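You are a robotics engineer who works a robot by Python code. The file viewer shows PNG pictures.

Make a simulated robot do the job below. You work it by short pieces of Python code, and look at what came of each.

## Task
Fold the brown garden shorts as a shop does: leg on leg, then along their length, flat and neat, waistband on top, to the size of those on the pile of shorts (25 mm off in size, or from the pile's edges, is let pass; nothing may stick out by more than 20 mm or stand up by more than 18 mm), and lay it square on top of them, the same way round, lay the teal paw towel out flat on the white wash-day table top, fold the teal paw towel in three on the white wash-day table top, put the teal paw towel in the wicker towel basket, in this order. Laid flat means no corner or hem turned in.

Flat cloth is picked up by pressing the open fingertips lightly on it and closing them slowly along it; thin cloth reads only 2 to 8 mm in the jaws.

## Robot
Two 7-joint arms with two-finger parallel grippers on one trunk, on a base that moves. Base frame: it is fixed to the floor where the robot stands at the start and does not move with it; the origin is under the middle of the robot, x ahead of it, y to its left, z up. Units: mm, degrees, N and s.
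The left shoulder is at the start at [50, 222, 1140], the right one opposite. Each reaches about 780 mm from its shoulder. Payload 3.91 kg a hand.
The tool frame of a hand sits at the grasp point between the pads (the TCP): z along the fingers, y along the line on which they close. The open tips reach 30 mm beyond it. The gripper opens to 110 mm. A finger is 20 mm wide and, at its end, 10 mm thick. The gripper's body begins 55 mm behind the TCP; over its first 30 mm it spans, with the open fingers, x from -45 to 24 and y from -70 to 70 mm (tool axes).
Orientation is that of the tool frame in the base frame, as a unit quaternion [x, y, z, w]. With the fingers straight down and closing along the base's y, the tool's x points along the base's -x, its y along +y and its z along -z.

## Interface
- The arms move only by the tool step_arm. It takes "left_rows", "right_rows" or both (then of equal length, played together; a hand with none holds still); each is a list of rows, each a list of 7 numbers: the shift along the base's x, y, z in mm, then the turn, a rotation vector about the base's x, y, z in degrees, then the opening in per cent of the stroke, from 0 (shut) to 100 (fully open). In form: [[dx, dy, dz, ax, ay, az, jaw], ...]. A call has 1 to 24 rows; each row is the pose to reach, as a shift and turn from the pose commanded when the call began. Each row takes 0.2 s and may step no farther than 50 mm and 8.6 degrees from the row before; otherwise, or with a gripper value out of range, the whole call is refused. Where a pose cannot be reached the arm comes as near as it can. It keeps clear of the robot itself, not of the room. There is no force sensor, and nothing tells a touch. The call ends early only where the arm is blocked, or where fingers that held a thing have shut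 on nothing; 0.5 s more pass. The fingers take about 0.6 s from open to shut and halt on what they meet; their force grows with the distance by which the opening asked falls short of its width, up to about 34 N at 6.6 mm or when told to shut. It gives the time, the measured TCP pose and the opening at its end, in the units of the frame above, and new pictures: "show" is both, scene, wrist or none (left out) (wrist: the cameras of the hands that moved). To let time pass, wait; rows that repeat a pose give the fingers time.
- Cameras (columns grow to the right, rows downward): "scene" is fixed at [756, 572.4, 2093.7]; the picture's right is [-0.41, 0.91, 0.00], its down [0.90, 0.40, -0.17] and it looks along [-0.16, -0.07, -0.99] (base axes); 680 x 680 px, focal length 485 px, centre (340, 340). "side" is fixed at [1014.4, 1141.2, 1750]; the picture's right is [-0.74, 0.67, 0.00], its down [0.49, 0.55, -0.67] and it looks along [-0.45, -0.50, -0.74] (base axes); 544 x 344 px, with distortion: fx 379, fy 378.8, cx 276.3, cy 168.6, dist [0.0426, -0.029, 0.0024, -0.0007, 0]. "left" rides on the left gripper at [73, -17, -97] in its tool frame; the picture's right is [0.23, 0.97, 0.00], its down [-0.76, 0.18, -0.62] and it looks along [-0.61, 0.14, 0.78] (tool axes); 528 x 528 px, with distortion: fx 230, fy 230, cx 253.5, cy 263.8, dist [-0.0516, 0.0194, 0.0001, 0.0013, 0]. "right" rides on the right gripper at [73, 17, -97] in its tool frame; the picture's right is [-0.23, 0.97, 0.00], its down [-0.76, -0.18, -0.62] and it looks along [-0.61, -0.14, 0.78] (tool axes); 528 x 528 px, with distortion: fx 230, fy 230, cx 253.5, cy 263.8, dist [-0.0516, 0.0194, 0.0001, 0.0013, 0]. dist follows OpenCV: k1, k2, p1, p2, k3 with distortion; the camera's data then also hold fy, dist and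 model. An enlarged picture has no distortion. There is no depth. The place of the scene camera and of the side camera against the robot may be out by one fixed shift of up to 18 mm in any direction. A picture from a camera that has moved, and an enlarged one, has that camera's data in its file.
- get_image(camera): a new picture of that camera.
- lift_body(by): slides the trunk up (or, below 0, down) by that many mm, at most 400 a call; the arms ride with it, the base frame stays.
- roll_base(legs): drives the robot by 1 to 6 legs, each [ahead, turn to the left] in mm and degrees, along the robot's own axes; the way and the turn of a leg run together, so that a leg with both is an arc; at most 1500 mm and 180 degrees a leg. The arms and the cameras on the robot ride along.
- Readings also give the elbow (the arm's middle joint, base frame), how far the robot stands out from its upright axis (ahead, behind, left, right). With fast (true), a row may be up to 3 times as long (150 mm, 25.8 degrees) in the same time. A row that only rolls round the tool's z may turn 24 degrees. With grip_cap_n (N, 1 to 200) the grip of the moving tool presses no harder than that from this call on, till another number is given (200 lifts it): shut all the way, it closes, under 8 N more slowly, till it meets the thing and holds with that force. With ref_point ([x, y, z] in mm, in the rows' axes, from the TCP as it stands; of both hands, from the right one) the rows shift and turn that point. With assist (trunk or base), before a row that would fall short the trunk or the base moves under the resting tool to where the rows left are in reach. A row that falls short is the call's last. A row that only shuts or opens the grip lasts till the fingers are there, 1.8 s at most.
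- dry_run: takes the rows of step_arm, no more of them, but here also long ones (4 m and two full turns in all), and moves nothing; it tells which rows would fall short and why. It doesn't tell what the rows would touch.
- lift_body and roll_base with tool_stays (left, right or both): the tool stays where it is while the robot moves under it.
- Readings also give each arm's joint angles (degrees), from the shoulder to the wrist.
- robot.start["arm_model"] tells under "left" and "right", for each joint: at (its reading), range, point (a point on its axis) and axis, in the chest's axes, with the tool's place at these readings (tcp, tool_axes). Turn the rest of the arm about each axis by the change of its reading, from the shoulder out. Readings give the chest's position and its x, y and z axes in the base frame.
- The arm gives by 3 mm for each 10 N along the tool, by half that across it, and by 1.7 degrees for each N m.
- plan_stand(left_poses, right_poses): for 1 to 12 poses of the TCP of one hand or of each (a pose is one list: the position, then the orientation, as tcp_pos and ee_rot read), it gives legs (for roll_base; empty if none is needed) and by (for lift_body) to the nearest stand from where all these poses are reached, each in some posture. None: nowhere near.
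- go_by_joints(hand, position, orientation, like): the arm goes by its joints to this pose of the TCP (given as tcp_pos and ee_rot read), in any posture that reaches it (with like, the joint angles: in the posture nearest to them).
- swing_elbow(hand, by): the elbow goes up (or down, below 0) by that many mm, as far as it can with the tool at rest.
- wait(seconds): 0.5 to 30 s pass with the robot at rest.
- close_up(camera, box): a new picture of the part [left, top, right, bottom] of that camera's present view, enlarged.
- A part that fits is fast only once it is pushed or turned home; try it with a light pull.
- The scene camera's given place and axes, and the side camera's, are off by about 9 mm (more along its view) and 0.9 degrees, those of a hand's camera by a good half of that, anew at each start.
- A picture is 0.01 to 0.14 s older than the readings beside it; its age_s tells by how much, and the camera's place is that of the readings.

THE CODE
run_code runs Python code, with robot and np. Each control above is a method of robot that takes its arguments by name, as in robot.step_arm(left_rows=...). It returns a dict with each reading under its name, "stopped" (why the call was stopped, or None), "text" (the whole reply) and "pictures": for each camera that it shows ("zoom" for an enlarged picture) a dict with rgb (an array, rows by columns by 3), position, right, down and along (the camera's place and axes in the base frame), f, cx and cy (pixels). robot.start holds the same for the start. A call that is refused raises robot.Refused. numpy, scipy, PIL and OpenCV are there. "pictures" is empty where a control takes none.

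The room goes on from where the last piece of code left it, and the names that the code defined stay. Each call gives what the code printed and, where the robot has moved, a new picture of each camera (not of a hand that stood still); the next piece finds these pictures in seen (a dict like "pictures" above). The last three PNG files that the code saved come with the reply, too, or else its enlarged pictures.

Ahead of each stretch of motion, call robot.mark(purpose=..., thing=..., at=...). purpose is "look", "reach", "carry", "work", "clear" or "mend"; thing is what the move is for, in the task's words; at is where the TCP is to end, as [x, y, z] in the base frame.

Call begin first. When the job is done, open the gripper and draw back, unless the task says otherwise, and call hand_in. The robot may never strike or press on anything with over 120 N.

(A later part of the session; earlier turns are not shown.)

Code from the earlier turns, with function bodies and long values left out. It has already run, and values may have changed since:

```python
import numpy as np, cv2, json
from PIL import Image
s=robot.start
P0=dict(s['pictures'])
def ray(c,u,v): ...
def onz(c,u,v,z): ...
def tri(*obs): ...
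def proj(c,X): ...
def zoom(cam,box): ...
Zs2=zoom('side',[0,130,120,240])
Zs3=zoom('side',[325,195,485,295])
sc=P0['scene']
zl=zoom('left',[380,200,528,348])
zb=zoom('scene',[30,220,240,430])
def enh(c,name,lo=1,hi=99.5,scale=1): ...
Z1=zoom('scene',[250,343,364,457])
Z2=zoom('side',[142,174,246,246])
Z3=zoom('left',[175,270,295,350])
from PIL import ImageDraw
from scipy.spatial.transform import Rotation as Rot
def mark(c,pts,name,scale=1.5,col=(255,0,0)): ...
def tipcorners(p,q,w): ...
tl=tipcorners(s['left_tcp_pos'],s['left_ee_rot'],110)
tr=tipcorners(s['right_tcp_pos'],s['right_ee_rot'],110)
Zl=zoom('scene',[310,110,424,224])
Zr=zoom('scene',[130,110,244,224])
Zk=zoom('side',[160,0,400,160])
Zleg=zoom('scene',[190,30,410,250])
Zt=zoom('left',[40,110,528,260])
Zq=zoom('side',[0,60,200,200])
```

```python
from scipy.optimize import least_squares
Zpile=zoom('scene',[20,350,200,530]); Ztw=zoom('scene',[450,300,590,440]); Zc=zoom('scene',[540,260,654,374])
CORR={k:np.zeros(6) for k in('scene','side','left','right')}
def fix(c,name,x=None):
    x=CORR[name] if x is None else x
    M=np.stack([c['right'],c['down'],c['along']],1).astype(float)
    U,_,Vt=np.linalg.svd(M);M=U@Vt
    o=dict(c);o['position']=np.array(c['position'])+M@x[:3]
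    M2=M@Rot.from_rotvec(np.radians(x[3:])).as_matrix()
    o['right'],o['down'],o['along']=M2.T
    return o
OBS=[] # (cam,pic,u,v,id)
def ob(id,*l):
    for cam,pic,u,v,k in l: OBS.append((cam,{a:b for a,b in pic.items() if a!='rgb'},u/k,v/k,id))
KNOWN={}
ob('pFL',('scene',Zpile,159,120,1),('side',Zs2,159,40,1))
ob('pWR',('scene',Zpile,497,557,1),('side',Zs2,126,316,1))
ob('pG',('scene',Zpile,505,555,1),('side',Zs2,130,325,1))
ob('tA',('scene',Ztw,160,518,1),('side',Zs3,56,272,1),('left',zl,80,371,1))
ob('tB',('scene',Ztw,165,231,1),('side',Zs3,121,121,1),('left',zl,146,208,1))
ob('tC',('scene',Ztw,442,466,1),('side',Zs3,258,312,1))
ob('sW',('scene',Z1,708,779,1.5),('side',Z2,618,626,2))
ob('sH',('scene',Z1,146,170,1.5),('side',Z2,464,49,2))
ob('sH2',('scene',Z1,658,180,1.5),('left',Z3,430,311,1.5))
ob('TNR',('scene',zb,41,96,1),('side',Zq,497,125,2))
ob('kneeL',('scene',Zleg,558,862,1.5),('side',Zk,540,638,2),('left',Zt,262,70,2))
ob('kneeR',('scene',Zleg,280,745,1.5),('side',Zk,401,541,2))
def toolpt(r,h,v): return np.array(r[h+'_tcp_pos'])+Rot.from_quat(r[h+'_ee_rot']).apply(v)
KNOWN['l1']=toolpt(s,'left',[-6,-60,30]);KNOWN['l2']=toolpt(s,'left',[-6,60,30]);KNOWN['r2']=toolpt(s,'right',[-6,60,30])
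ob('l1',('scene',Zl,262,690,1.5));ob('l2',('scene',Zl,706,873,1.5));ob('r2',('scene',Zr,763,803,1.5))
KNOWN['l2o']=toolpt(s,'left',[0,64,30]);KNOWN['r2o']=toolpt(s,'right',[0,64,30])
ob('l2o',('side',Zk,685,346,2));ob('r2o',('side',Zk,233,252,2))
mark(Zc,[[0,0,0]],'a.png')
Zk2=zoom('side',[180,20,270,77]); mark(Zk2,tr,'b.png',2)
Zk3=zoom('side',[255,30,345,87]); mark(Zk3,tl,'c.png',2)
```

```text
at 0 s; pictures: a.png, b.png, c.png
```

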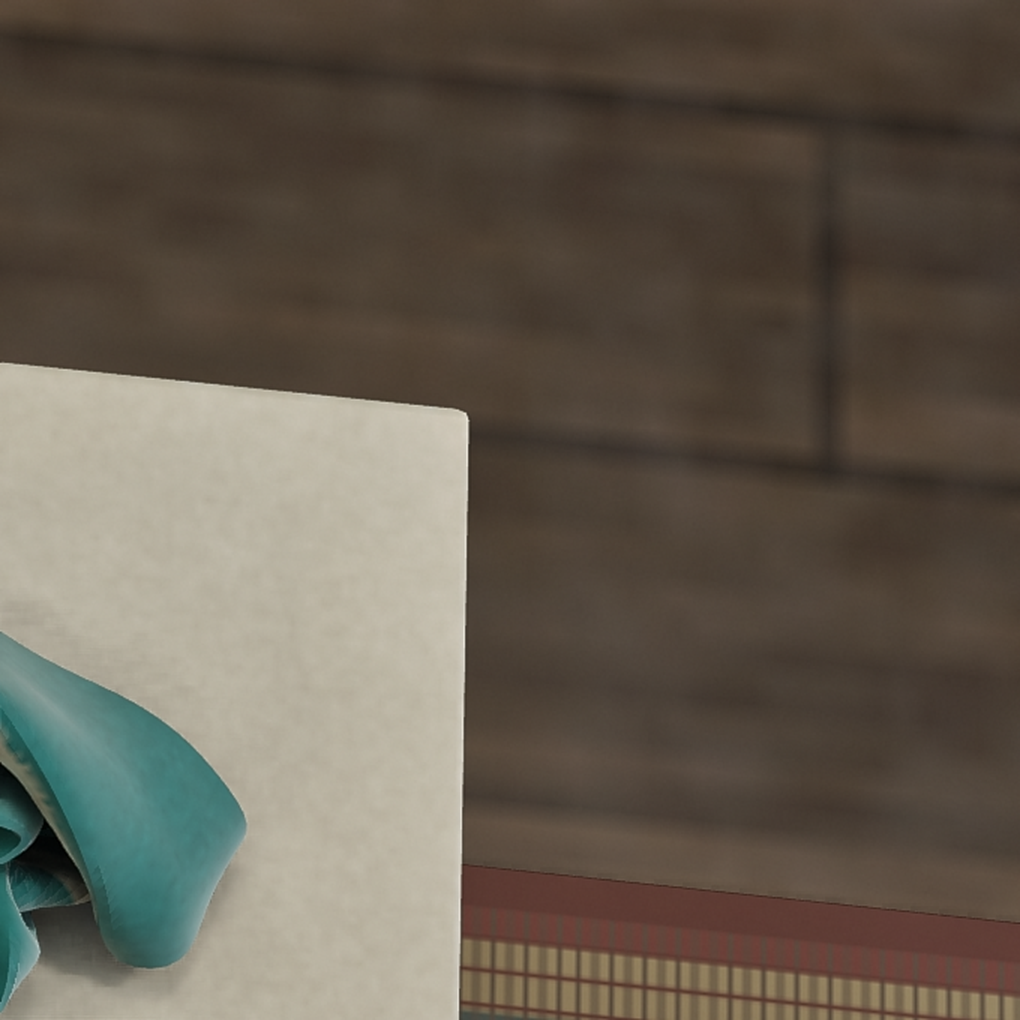

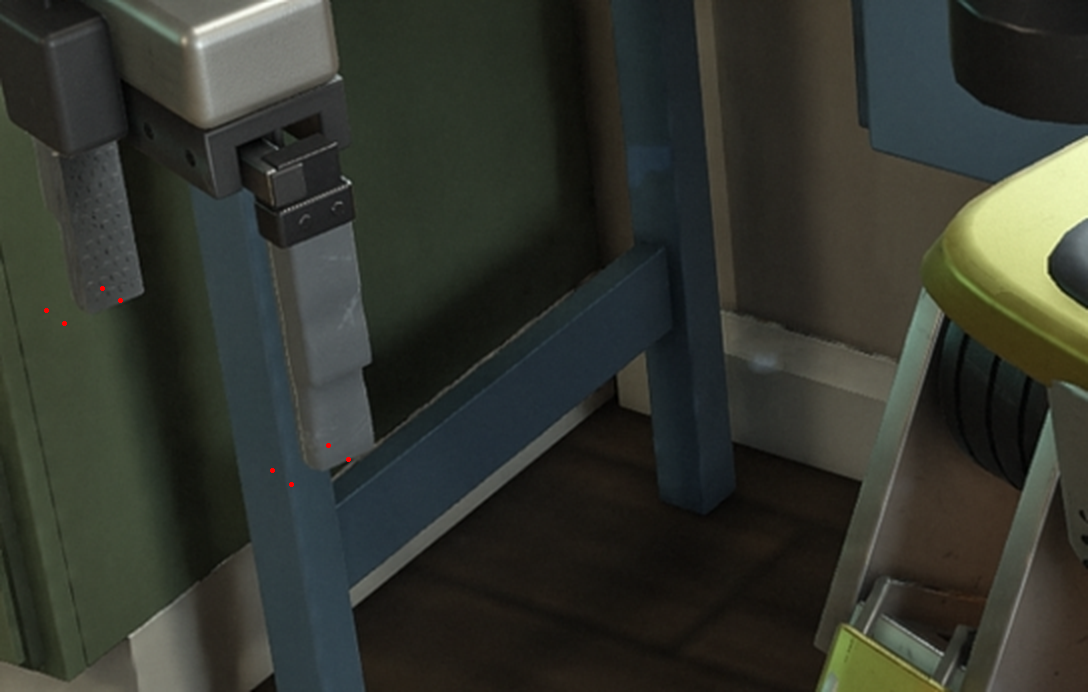

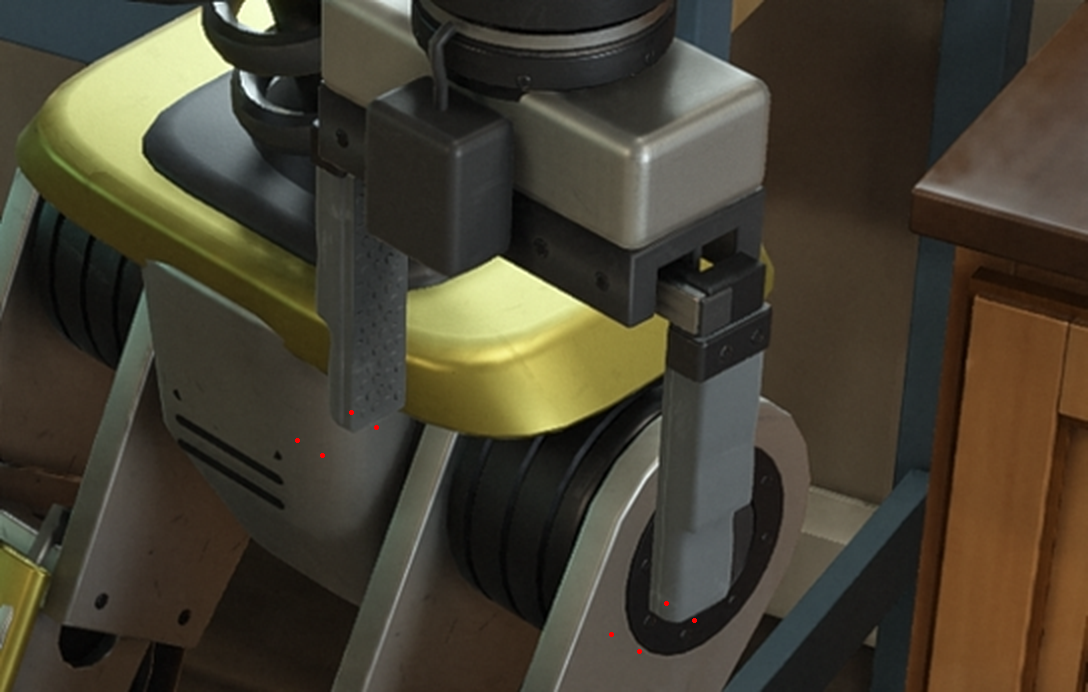

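```python
OBS=[o for o in OBS if o[4] not in KNOWN];KNOWN={}
def kn(id,r,h,v,*l): KNOWN[id]=toolpt(r,h,v); ob(id,*l)
kn('l1',s,'left',[-9,-60.5,29.5],('scene',Zl,263,688,1.5))
kn('l2',s,'left',[-9,60.5,29.5],('scene',Zl,706,872,1.5))
kn('r2',s,'right',[-9,60.5,29.5],('scene',Zr,757,803,1.5))
kn('l3',s,'left',[0,-55.5,29.5],('side',Zk3,378,422,2))
kn('l4',s,'left',[0,64.5,29.5],('side',Zk3,703,611,2))
kn('r3',s,'right',[0,-55.5,29.5],('side',Zk2,119,303,2))
kn('r4',s,'right',[0,64.5,29.5],('side',Zk2,349,459,2))
ob('TNL',('scene',Zc,467,412,1.5),('side',Zs3,500,138,1))
ONT={'TNL':0,'TNR':0,'tA':2}
def BA(verbose=True,zt=None):
    ids=sorted({o[4] for o in OBS if o[4] not in KNOWN})
    X0=[tri(*[(fix(o[1],o[0]),o[2],o[3]) for o in OBS if o[4]==i])[0] for i in ids]
    cams=list(CORR)
    x0=np.concatenate([np.concatenate([CORR[c] for c in cams]),[785],np.ravel(X0)])
    def res(x,show=False):
        out=[];C={c:x[6*i:6*i+6] for i,c in enumerate(cams)}
        Pp=dict(zip(ids,x[25:].reshape(-1,3)));Pp.update(KNOWN)
        for cam,pic,u,v,i in OBS:
            c=fix(pic,cam,C[cam]);e=(proj(c,Pp[i])[0]-[u,v])*np.dot(Pp[i]-c['position'],c['along'])/c['f']
            out+=list(e/1.0)
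            if show: print(i,cam,e.round(1),np.round(Pp[i],1))
        for c in cams:
            sg=[11,11,15,.7,.7,.7] if c in('scene','side') else [3,3,4,.4,.4,.4]
            out+=list(C[c]/sg)
        for i,h in ONT.items(): out.append((Pp[i][2]-h-x[24])/1.0)
        if zt is not None: out.append((x[24]-zt)/0.3)
        return np.array(out)
    so=least_squares(res,x0,loss='soft_l1',f_scale=1.5)
    if verbose: res(so.x,True)
    for i,c in enumerate(cams): CORR[c]=so.x[6*i:6*i+6]; print(c,CORR[c].round(2))
    cov=np.linalg.inv(so.jac.T@so.jac)
    print('table z',so.x[24],'+-',cov[24,24]**.5)
    return dict(zip(ids,so.x[25:].reshape(-1,3))),so.x[24]
PTS,ZT=BA()
```

```text
pFL scene [ 0. -0.] [ 960.7 -144.9  804.8]
pFL side [-0.  0.] [ 960.7 -144.9  804.8]
pWR scene [ 0.2 -0.2] [1121.4  207.2  800.5]
pWR side [-0.3  0. ] [1121.4  207.2  800.5]
pG scene [-0.5  0.6] [1122.8  207.4  787.2]
pG side [ 0.8 -0.1] [1122.8  207.4  787.2]
tA scene [0.  0.4] [562.6 888.6 783.6]
tA side [ 0.3 -0.2] [562.6 888.6 783.6]
tA left [-0.3 -0.4] [562.6 888.6 783.6]
tB scene [-1.  -0.4] [414.5 832.3 783.4]
tB side [0.2 0.5] [414.5 832.3 783.4]
tB left [0.5 0.3] [414.5 832.3 783.4]
tC scene [-0.1  0.1] [ 473.8 1016.3  786. ]
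tC side [ 0.1 -0. ] [ 473.8 1016.3  786. ]
sW scene [ 0.3 -0.3] [783.9 545.8 788.5]
sW side [-0.4  0.1] [783.9 545.8 788.5]
sH scene [-0.1  0.1] [691.5 318.8 791.3]
sH side [ 0.1 -0. ] [691.5 318.8 791.3]
sH2 scene [0.3 0.1] [630.4 458.7 783.9]
sH2 left [-0.3  0. ] [630.4 458.7 783.9]
TNR scene [0.1 0.2] [ 664.3 -396.   781.1]
TNR side [-0.  -0.4] [ 664.3 -396.   781.1]
kneeL scene [ 1.1 -1.6] [140.6 167.8 464.7]
kneeL side [-2.1  0.5] [140.6 167.8 464.7]
kneeL left [0.1 0.1] [140.6 167.8 464.7]
kneeR scene [-1.   0.7] [140.2 -73.6 452.9]
kneeR side [ 1.4 -0.3] [140.2 -73.6 452.9]
l1 scene [-0.2 -0.1] [ 282.1  349.4 1061.6]
l2 scene [-0.1  0.3] [ 282.1  470.4 1061.4]
r2 scene [ 0.8 -0.3] [ 411.5   90.9 1023.9]
l3 side [ 0.7 -0.4] [ 273.1  354.4 1061.6]
l4 side [-0.4  0.2] [ 273.1  474.4 1061.4]
r3 side [-0.2  0.1] [ 402.5  -25.1 1023.9]
r4 side [-0.5  0.3] [ 402.5   94.9 1023.9]
TNL scene [0.2 0.2] [ 185.9 1060.1  781.1]
TNL side [-0.1 -0.3] [ 185.9 1060.1  781.1]
scene [ 2.9   8.36 20.54  0.16 -0.54 -0.3 ]
side [-1.77  7.79  7.46  0.22 -0.4   0.29]
left [ 0.29  0.31  1.84 -0.18  0.1   0.16]
right [-0.  0.  0.  0. -0. -0.]
table z 781.2553651529986 +- 2.6386601245815413
at 0 s; pictures: none, as the robot has not moved
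```

```python
TH=np.degrees(np.arctan2(PTS['TNR'][0]-PTS['TNL'][0],PTS['TNL'][1]-PTS['TNR'][1]));print(TH)
RT=Rot.from_euler('z',TH,degrees=True)
def T2B(p): return RT.apply(np.array(p,float))
def B2T(p): return RT.inv().apply(np.array(p,float))
def zf(cam,box): return fix(zoom(cam,box),cam)
def at(c,u,v,z,k=1): return B2T(onz(c,u/k,v/k,z)).round(1)
def tr2(*o):
    X,e=tri(*[(c,u/k,v/k) for c,u,v,k in o]);return B2T(X).round(1),e
def ortho(a0,a1,b0,b1,z,name,cam='scene',res=None,grid=50,pts=None,gain=True,pic=None):
    # picture as the robot sees it: far (a) up, left (b) to the left
    res=res or max(a1-a0,b1-b0)/1000
    if pic is None:
        base=fix(P0[cam],cam)
        uv=proj(base,T2B([[a,b,z] for a in(a0,a1) for b in(b0,b1)]))
        H,W=P0[cam]['rgb'].shape[:2]
        box=[max(0,int(uv[:,0].min())-2),max(0,int(uv[:,1].min())-2),min(W,int(uv[:,0].max())+3),min(H,int(uv[:,1].max())+3)]
        pic=zf(cam,box)
    A,B=np.meshgrid(np.arange(a1,a0,-res),np.arange(b1,b0,-res),indexing='ij')
    uv=proj(pic,T2B(np.stack([A.ravel(),B.ravel(),np.full(A.size,z)],1))).astype(np.float32)-0.5
    im=cv2.remap(pic['rgb'],uv[:,0].reshape(A.shape),uv[:,1].reshape(A.shape),cv2.INTER_CUBIC)
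    raw=im.copy()
    if gain: im=(np.clip(im/200.,0,1)**0.85*255).astype(np.uint8)
    I=Image.fromarray(im);d=ImageDraw.Draw(I,'RGBA')
    if grid:
        for a in range(int(np.ceil(a0/grid)*grid),int(a1)+1,grid):
            y=(a1-a)/res;d.line([0,y,I.width,y],fill=(0,0,255,45));d.text((2,y+1),str(a),fill=(200,0,0,255))
        for b in range(int(np.ceil(b0/grid)*grid),int(b1)+1,grid):
            x=(b1-b)/res;d.line([x,0,x,I.height],fill=(0,0,255,45));d.text((x+2,2),str(b),fill=(200,0,0,255))
    for p in (pts if pts is not None else []):
        x,y=(b1-p[1])/res,(a1-p[0])/res;d.ellipse([x-3,y-3,x+3,y+3],fill=(255,0,0,255))
    I.save(name);print(name,'a=%g-%.3f*row, b=%g-%.3f*col'%(a1,res,b1,res))
    return raw,A,B
for k in PTS: print(k,B2T(PTS[k]).round(1))
_=ortho(400,1300,-650,1050,ZT,'a.png',res=1.4,grid=100)
_=ortho(780,1220,-520,-80,803,'b.png',res=.5)
_=ortho(650,1050,20,420,ZT+10,'c.png',res=.5)
Zq_=fix(Zq,'side');zb_=fix(zb,'scene')
print(tr2((zb_,541,443,1),(Zq_,685,450,2)),tr2((zb_,581,162,1),(Zq_,903,255,2)),tr2((zb_,62,397,1),(Zq_,305,277,2)))
```

```text
18.189148207830456
TNL [507.5 949.1 781.1]
TNR [ 507.5 -583.6  781.1]
kneeL [186.  115.5 464.7]
kneeR [ 110.2 -113.7  452.9]
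pFL [ 867.5 -437.6  804.8]
pG [1131.4 -153.5  787.2]
pWR [1130.  -153.2  800.5]
sH [756.5  87.  791.3]
sH2 [742.1 239.  783.9]
sW [915.1 273.8 788.5]
tA [811.9 668.5 783.6]
tB [653.6 661.3 783.4]
tC [767.3 817.6 786. ]
a.png a=1300-1.400*row, b=1050-1.400*col
b.png a=1220-0.500*row, b=-80-0.500*col
c.png a=1050-0.500*row, b=420-0.500*col
(array([771. , -81.1, 852.6]), [2.6, 2.6]) (array([539.8, -83.7, 855.8]), [1.2, 1.2]) (array([ 772.8, -466.4,  847.6]), [0.3, 0.3])
at 0 s; pictures: a.png, b.png, c.png
```

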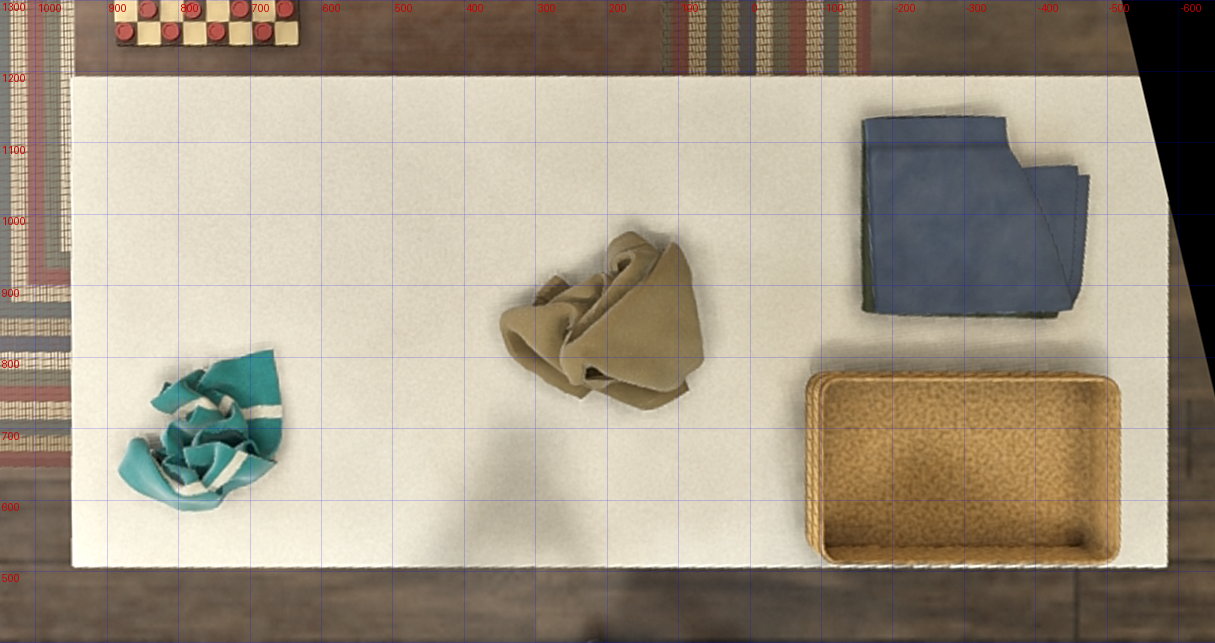

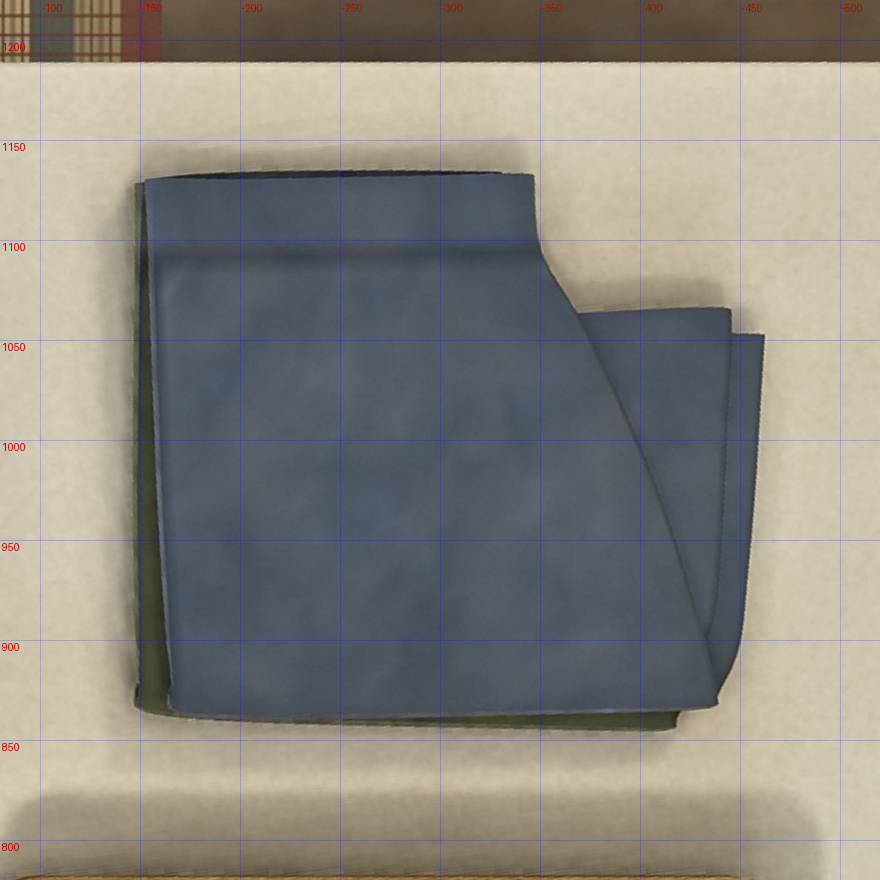

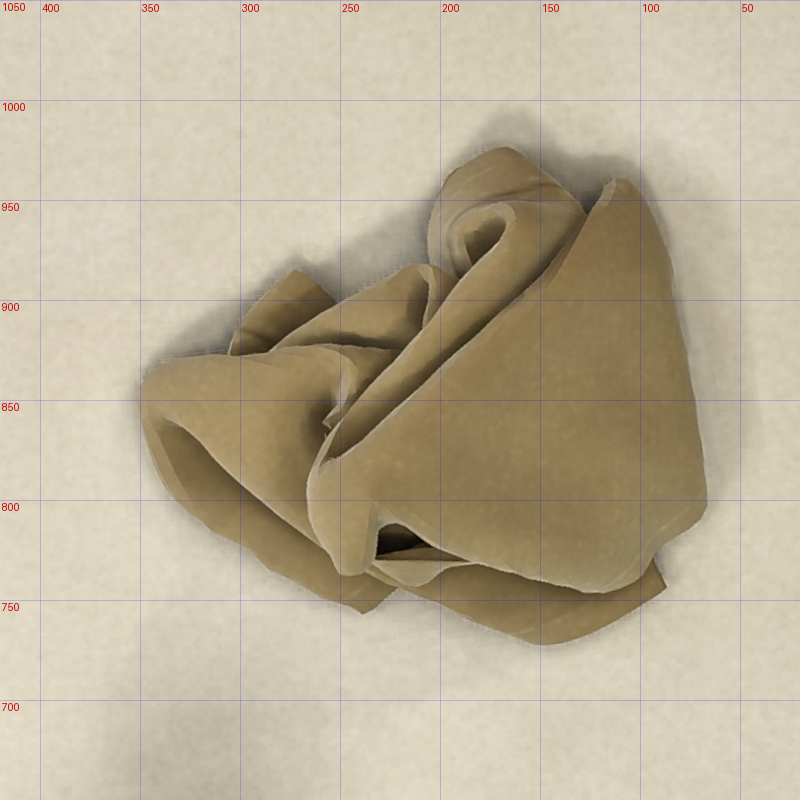

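```python
Z1f=fix(Z1,'scene');Z2f=fix(Z2,'side')
for n,(p,q) in dict(seamband=((803,702),(748,590)),seam2=((833,648),(790,545)),foldtip=((490,762),(440,490)),over=((760,645),(755,513)),hole=((335,825),(275,440)),rimend=((405,755),(360,415)),nose=((665,247),(775,90)),bulge=((320,953),(210,637)),flaptip=((135,877),(120,512)),left=((985,600),(930,590))).items():
    print(n,tr2((Z1f,*p,1.5),(Z2f,*q,2)))
AM=s['arm_model']
def fk(h,q):
    m=AM[h];R=np.eye(3);t=np.zeros(3);pts=[]
    for i in range(7):
        p=np.array(m['point'][i]);ax=np.array(m['axis'][i]);ax=ax/np.linalg.norm(ax)
        pts.append(R@p+t)
        Ri=Rot.from_rotvec(ax*np.radians(q[i]-m['at'][i])).as_matrix()
        t=R@(p-Ri@p)+t;R=R@Ri
    return R@np.array(m['tcp'])+t,R@np.array(m['tool_axes']).T,pts
for h in AM:
    p,R,pts=fk(h,[0,0,0,0,0,0,0]);print(h,p.round(),R.round(2),np.round(pts))
print(robot.dry_run(left_rows=[[300,-100,-200,0,-30,0,50]])['text'])
a=zoom('scene',[295,405,345,455]);enh(a,'a.png')
a=zoom('scene',[258,410,308,460]);enh(a,'b.png')
a=zoom('side',[150,205,230,250]);enh(a,'c.png',scale=2)
```

```text
seamband (array([888.4, 300.6, 791.7]), [2.8, 2.8])
seam2 (array([872.8, 307.1, 800.8]), [2.1, 2.1])
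foldtip (array([916.5, 212.7, 818.5]), [0.8, 0.8])
over (array([871.6, 288.7, 801.3]), [5.9, 5.9])
hole (array([938. , 173.9, 844.2]), [0.7, 0.7])
rimend (array([917.6, 190.3, 843.5]), [0.2, 0.2])
nose (array([773.7, 246.8, 879.9]), [1.9, 1.9])
bulge (array([977.4, 166.7, 784.9]), [0.5, 0.5])
flaptip (array([959.9, 112.5, 788.9]), [1.7, 1.7])
left (array([855.6, 348.2, 785.2]), [0.4, 0.4])
left [  50.  222. -776.] [[-1. -0.  0.]
 [-0.  1.  0.]
 [-0.  0. -1.]] [[  50.  158.    0.]
 [  50.  222.    0.]
 [  50.  222.  -89.]
 [  70.  222. -298.]
 [  50.  222. -390.]
 [  50.  222. -586.]
 [  50.  222. -641.]]
right [  50. -222. -776.] [[-1. -0. -0.]
 [-0.  1. -0.]
 [ 0. -0. -1.]] [[  50. -158.    0.]
 [  50. -222.    0.]
 [  50. -222.  -89.]
 [  70. -222. -298.]
 [  50. -222. -390.]
 [  50. -222. -586.]
 [  50. -222. -641.]]
every row is in reach
at 0 s; pictures: scene, side, a.png, b.png, c.png
```

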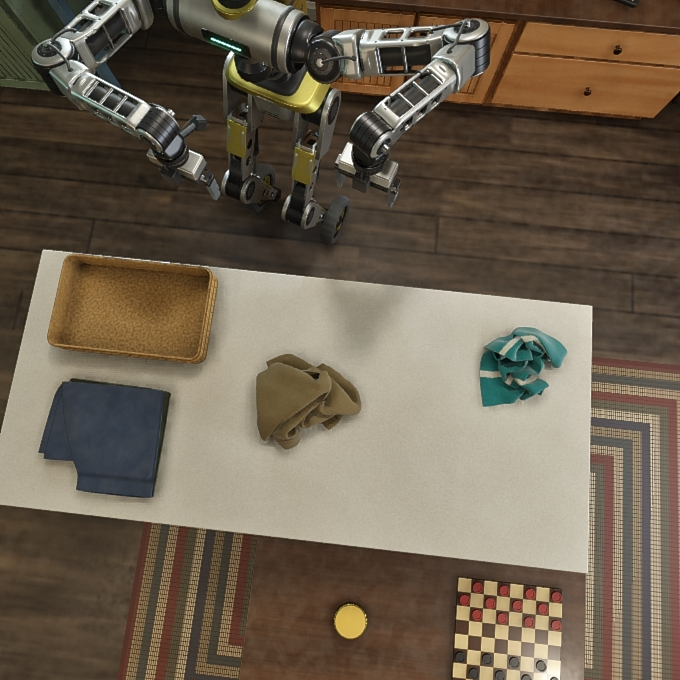

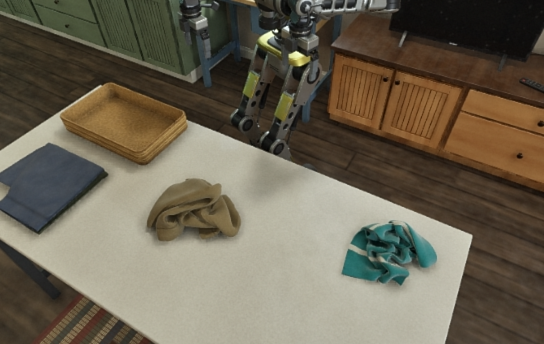

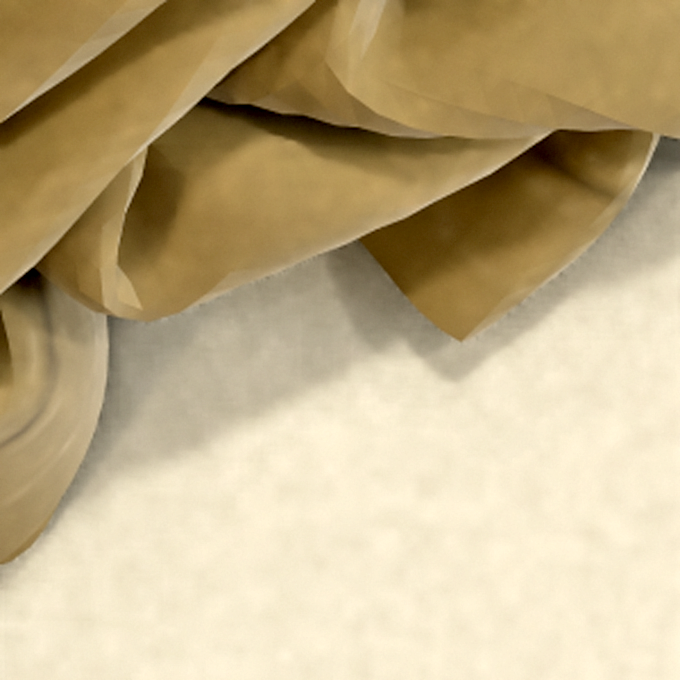

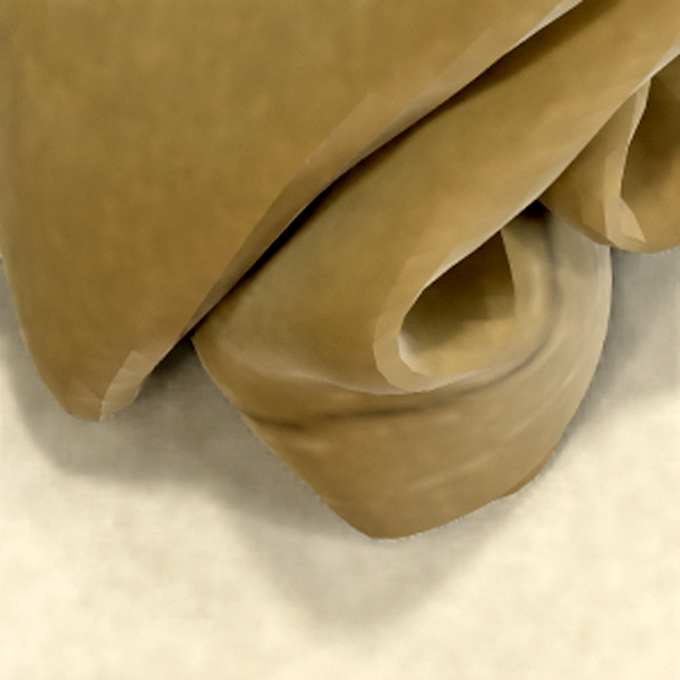

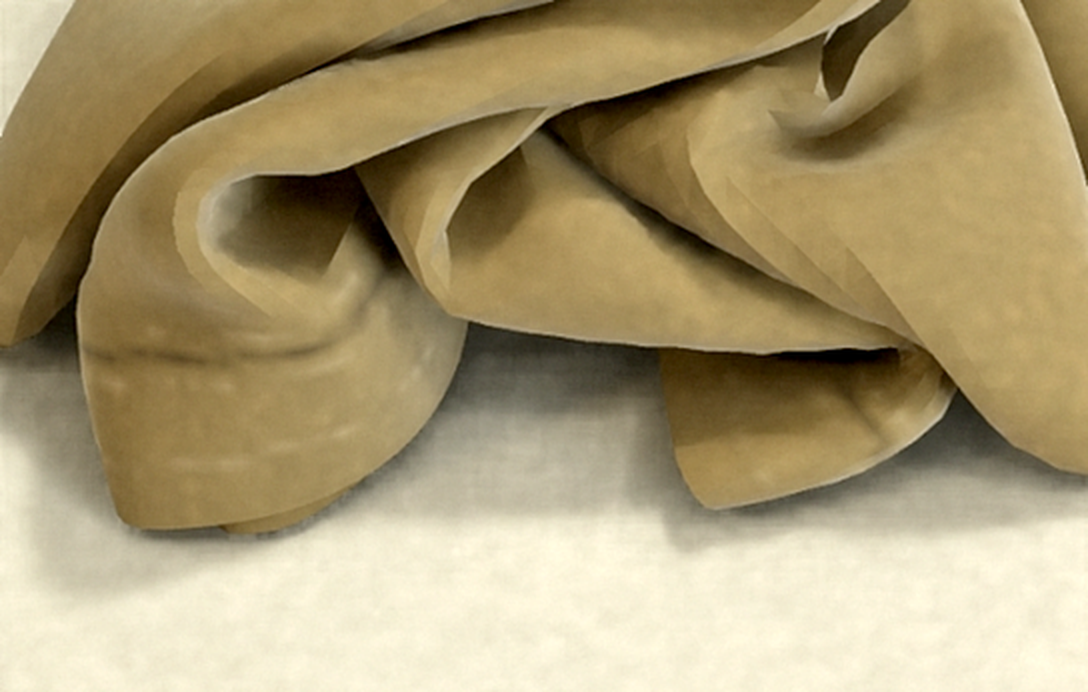

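```python
Lg=fix(Zleg,'scene');K1=fix(Zk,'side');K3=fix(Zk3,'side')
def trb(*o): return tri(*[(c,u/k,v/k) for c,u,v,k in o])
print('slot',trb((Lg,412,410,1.5),(K3,283,505,2)))
print('cover top',trb((Lg,578,580,1.5),(K1,598,428,2)),'bottom',trb((Lg,556,719,1.5),(K1,560,525,2)))
print('plate',trb((Lg,293,308,1.5),(K3,148,262,2)))
print('plate corner',trb((Lg,600,600,1.5),(K1,606,452,2)))
print('lidar',trb((Lg,290,240,1.5),(K1,485,120,2)))
scf=fix(sc,'scene')
print('cabinet floor',onz(scf,485,105,0).round(),onz(scf,655,118,0).round(),'green',onz(scf,20,90,0).round())
Lf=fix(Zt,'left');print('table legs',at(Lf,755,318,0,2),at(Lf,105,382,0,2))
print('edge low', [at(Lf,600,458,z,2) for z in(740,750,760)],'top',at(Lf,600,468,781,2))
# local arm model
def ik(h,p,R,q0,w=0.02,it=60):
    lo,hi=np.array(AM[h]['range']).T
    def f(q):
        pp,RR,pts=fk(h,q)
        return np.concatenate([pp-p,200*Rot.from_matrix(RR@R.T).as_rotvec(),w*(q-q0)])
    so=least_squares(f,np.clip(q0,lo+3.1,hi-3.1),bounds=(lo+3,hi-3),max_nfev=it)
    return so.x,np.linalg.norm(so.fun[:6])
def ori(yaw,pitch,flip=True,roll=0):
    # table frame; fingers down, pitched towards direction yaw; closing axis level and across it; flip: camera on the far/top side
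    R=Rot.from_euler('z',yaw,degrees=True)*Rot.from_euler('y',-pitch,degrees=True)*Rot.from_euler('x',roll,degrees=True)*Rot.from_quat([0,1,0,0])
    return R*Rot.from_euler('z',180,degrees=True) if flip is True else R*Rot.from_euler('z',float(flip),degrees=True)
print(ori(0,30).as_matrix().round(2))
def allsol(h,p,R,n=25):
    lo,hi=np.array(AM[h]['range']).T;out=[];rs=np.random.RandomState(0)
    for i in range(n):
        q,e=ik(h,np.array(p,float),R.as_matrix(),rs.uniform(lo,hi),w=.002)
        if e<1: out.append(np.r_[q,fk(h,q)[2][3]].round())
    return sorted(out,key=lambda x:(x[5]>0,x[9]))
np.set_printoptions(linewidth=200,suppress=True)
for h,p,R in(('left',[540,30,-330],ori(-40,20)),('right',[600,-85,-330],ori(28,25))):
    print(h);print(np.array(allsol(h,p,R)))
```

```text
slot (array([ 15.3,  27.7, 765.1]), [0.8, 0.8])
cover top (array([ 43.4, 153.7, 694.8]), [0.4, 0.4]) bottom (array([ 95. , 153.3, 593.4]), [0.2, 0.2])
plate (array([ 26.8, -35. , 844. ]), [1.8, 1.8])
plate corner (array([ 38.8, 164.6, 668.3]), [1.5, 1.5])
lidar (array([ 76.3,  20. , 991.7]), [4.0, 4.0])
cabinet floor [-881.  567.    0.] [-1143.  1319.     0.] green [  -47. -1497.     0.]
table legs [557.3 924.9   0. ] [ 557.3 -551.7    0. ]
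edge low [array([515. , 426.8, 740. ]), array([510.4, 424.2, 750. ]), array([505.9, 421.7, 760. ])] top [505.9 417.1 781. ]
[[ 0.87  0.    0.5 ]
 [ 0.   -1.    0.  ]
 [ 0.5   0.   -0.87]]
left
[[  35.   -7.  -21.   75.   13.  -91.  165.  235.  180. -230.]
 [  37.   -3.  -27.   75.   19.  -89.  169.  243.  200. -227.]
 [  32.  -20.   -3.   75.   -6.  -91.  151.  215.  119. -226.]
 [  32.  -20.   -3.   75.   -6.  -91.  151.  215.  119. -226.]
 [  56.   16.  -66.   75.   51.  -73. -168.  297.  286. -155.]
 [  69.   19.  -87.   75.   65.  -62. -161.  319.  299. -103.]
 [  69.   19.  -87.   75.   66.  -62. -161.  320.  299. -101.]
 [  37.   -2.  -27.   75. -161.   89.  -11.  243.  201. -226.]
 [  40.    2.  -34.   75. -154.   87.   -6.  253.  222. -219.]
 [  60.   17.  -72.   75. -124.   70.   14.  304.  292. -140.]
 [  61.   18.  -74.   75. -123.   69.   15.  307.  294. -134.]
 [  69.   19.  -87.   75. -114.   62.   19.  320.  299. -101.]
 [  78.   18. -101.   75. -106.   54.   22.  331.  297.  -65.]
 [  90.   14. -121.   75.  -90.   41.   25.  343.  276.  -10.]]
right
[[  40.   -3.  -16.   66.   14.  -81.  169.  257. -201. -214.]
 [  40.  -20.   11.   66.  -11.  -81.  151.  244. -124. -204.]
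 [  40.  -20.   11.   66.  -11.  -81.  151.  244. -124. -204.]
 [  40.  -20.   11.   66.  -11.  -81.  151.  244. -124. -204.]
 [  57.   17.  -61.   66.   49.  -67. -167.  297. -294. -151.]
 [  63.   20.  -73.   66.   57.  -62. -163.  307. -305. -127.]
 [  66.   21.  -80.   66.   61.  -58. -161.  313. -308. -112.]
 [  71.   21.  -89.   66.   67.  -54. -158.  320. -310.  -90.]
 [  74.   21.  -93.   66.   70.  -52. -157.  323. -310.  -82.]
 [  42.    1.  -23.   66. -161.   79.   -7.  262. -219. -210.]
 [  46.    8.  -36.   66. -150.   76.    1.  273. -250. -196.]
 [  60.   19.  -69.   66. -126.   63.   16.  304. -302. -136.]
 [  62.   20.  -72.   66. -124.   62.   17.  306. -304. -129.]
 [  64.   20.  -75.   66. -122.   60.   18.  309. -306. -122.]
 [  84.   19. -113.   66.  -97.   42.   26.  335. -300.  -38.]]
at 0 s; pictures: none, as the robot has not moved
```

```python
ST={'r':s}
CMD={}
def sync(r,hands=('left','right')):
    ST['r']=r
    for h in hands:
        CMD[h]=[B2T(r[h+'_tcp_pos']),RT.inv()*Rot.from_quat(r[h+'_ee_rot']),CMD[h][2] if h in CMD else 110.]
sync(s)
def base():
    x,y,h=ST['r']['robot x, y, heading'];p=B2T([x,y,0]);return np.array([p[0],p[1],h-TH])
def tip(h,r=None):
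    r=r or ST['r'];return B2T(toolpt(r,h,[0,0,30]))
def rep(r=None):
    r=r or ST['r']
    print('t',r['clock'],'stopped:',r['stopped'],'base',base().round(1),'chest z',r['chest position'][2])
    for h in('left','right'):
        ct=CMD[h][0]+CMD[h][1].apply([0,0,30])
        print(' ',h,'tip',tip(h,r).round(1),'cmd',ct.round(1),'w',r[h+'_grip_width'],'q',np.round(r[h+'_joint angles']),'elb',B2T(r[h+'_elbow']).round())
def simlegs(p,legs,path=False):
    a,b,h=p;out=[]
    for L,t in legs:
        for i in range(50):
            hm=np.radians(h+t/100);a+=L/50*np.cos(hm);b+=L/50*np.sin(hm);h+=t/50;out.append((a,b,h))
    return np.array(out) if path else np.array([a,b,h])
def clearance(legs):
    P=simlegs(base(),legs,True);h=np.radians(P[:,2])
    return (507.5-(P[:,0]+185*abs(np.sin(h))+65*abs(np.cos(h)))).min()
def mk(purpose,thing,p): robot.mark(purpose=purpose,thing=thing,at=[float(v) for v in T2B(p).round()])
b=base();goal=np.array([375,245,0])
so=least_squares(lambda x:simlegs(b,[[140,x[0]],[x[1],x[2]]])-goal,[70,350,-50])
legs=[[140,float(so.x[0])],[float(so.x[1]),float(so.x[2])]];print(legs,clearance(legs))
mk('reach','brown garden shorts',[905,272,812])
r=robot.roll_base(legs=legs);sync(r);rep();print(r['text'])
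```

```text
[[140, 89.96879671194051], [346.04807461055304, -71.67964850411005]] 67.49999999999943
t 7.5 stopped: None base [376.  237.3  -2.1] chest z 1139.7
  left tip [ 661.7  637.2 1061. ] cmd [ 661.7  637.2 1061. ] w 109.9 q [ 36. 113. -18. 121. 116. -96.  22.] elb [ 393.  736. 1240.]
  right tip [ 777.3  252.3 1023.4] cmd [ 777.3  252.3 1023.4] w 109.9 q [101.   9. -83.  89. -79.  98. -98.] elb [ 706.  -24. 1198.]
clock: 7.5
left_tcp_pos: [429.7, 812.0, 1091.0]
left_ee_rot: [-0.14, 0.99, -0.001, 0.0]
left_grip_width: 109.9
left_joint angles: [35.8, 112.8, -18.4, 120.8, 115.9, -96.5, 21.7]
left_elbow: [144.0, 822.0, 1240.0]
right_tcp_pos: [659.7, 482.3, 1053.4]
right_ee_rot: [-0.14, 0.99, 0.0, 0.0]
right_grip_width: 109.9
right_joint angles: [100.8, 8.9, -83.3, 89.1, -79.3, 98.3, -98.4]
right_elbow: [678.0, 198.0, 1198.0]
trunk travel left (down, up): [-382.0, 101.0]
robot x, y, heading: [283.1, 342.8, 16.1]
stands out: [450.0, 290.0, 570.0, 300.0]
chest position: [281.3, 342.0, 1139.7]
chest axes: [[0.9607, 0.2774, 0.0002], [-0.2774, 0.9607, 0.0], [-0.0002, 0.0, 1.0]]
cut short: leg 2
at 7 s; pictures: scene, right, left, side
```

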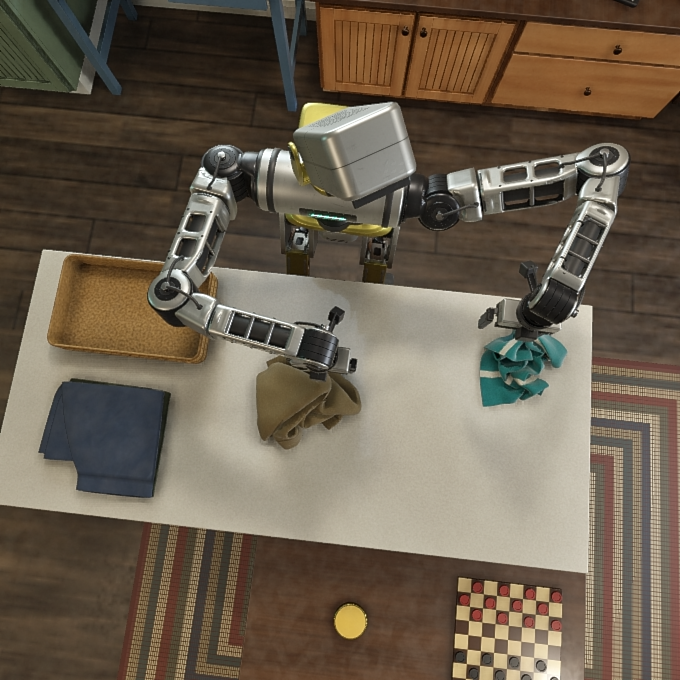

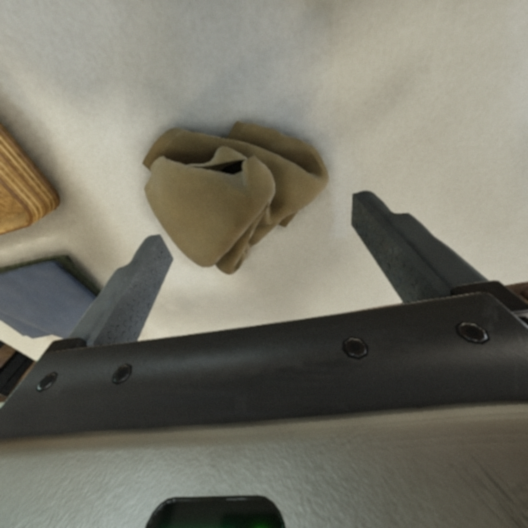

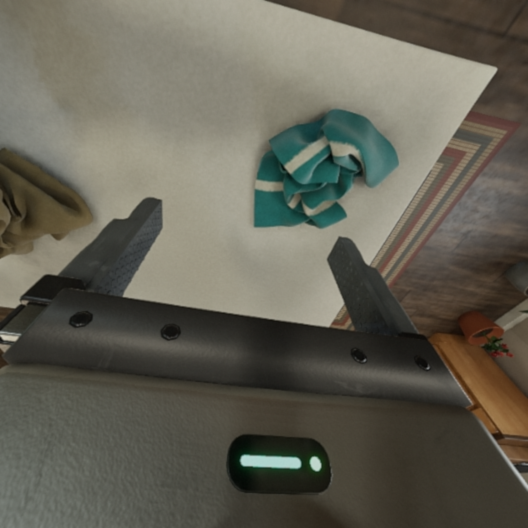

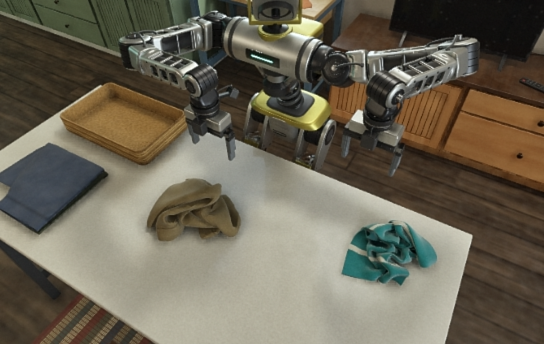

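```python
r1=ST['r']
Ha=zoom('right',[130,100,340,310]);mark(fix(Ha,'right'),[PTS[k] for k in('sW','sH','sH2')],'a.png',2)
Hb=zoom('left',[240,30,510,300]);mark(fix(Hb,'left'),[PTS[k] for k in('tA','tB','tC','TNL')],'b.png',2)
Hc=zoom('side',[175,110,265,167]);Hd=zoom('side',[330,125,420,182])
mark(fix(Hc,'side'),[toolpt(r1,'right',v) for v in([0,-55.5,29.5],[0,64.5,29.5])],'c1.png',2)
mark(fix(Hd,'side'),[toolpt(r1,'left',v) for v in([0,-55.5,29.5],[0,64.5,29.5])],'c2.png',2)
def stack(names,out,axis=0):
    ims=[np.array(Image.open(n)) for n in names]
    m=max(i.shape[1-axis] for i in ims)
    ims=[np.pad(i,((0,0),(0,m-i.shape[1]),(0,0)) if axis==0 else ((0,m-i.shape[0]),(0,0),(0,0))) for i in ims]
    Image.fromarray(np.concatenate(ims,axis)).save(out)
    import os
    for n in names: os.remove(n)
stack(['c1.png','c2.png'],'c.png')
```

```text
at 7 s; pictures: a.png, b.png, c.png
```

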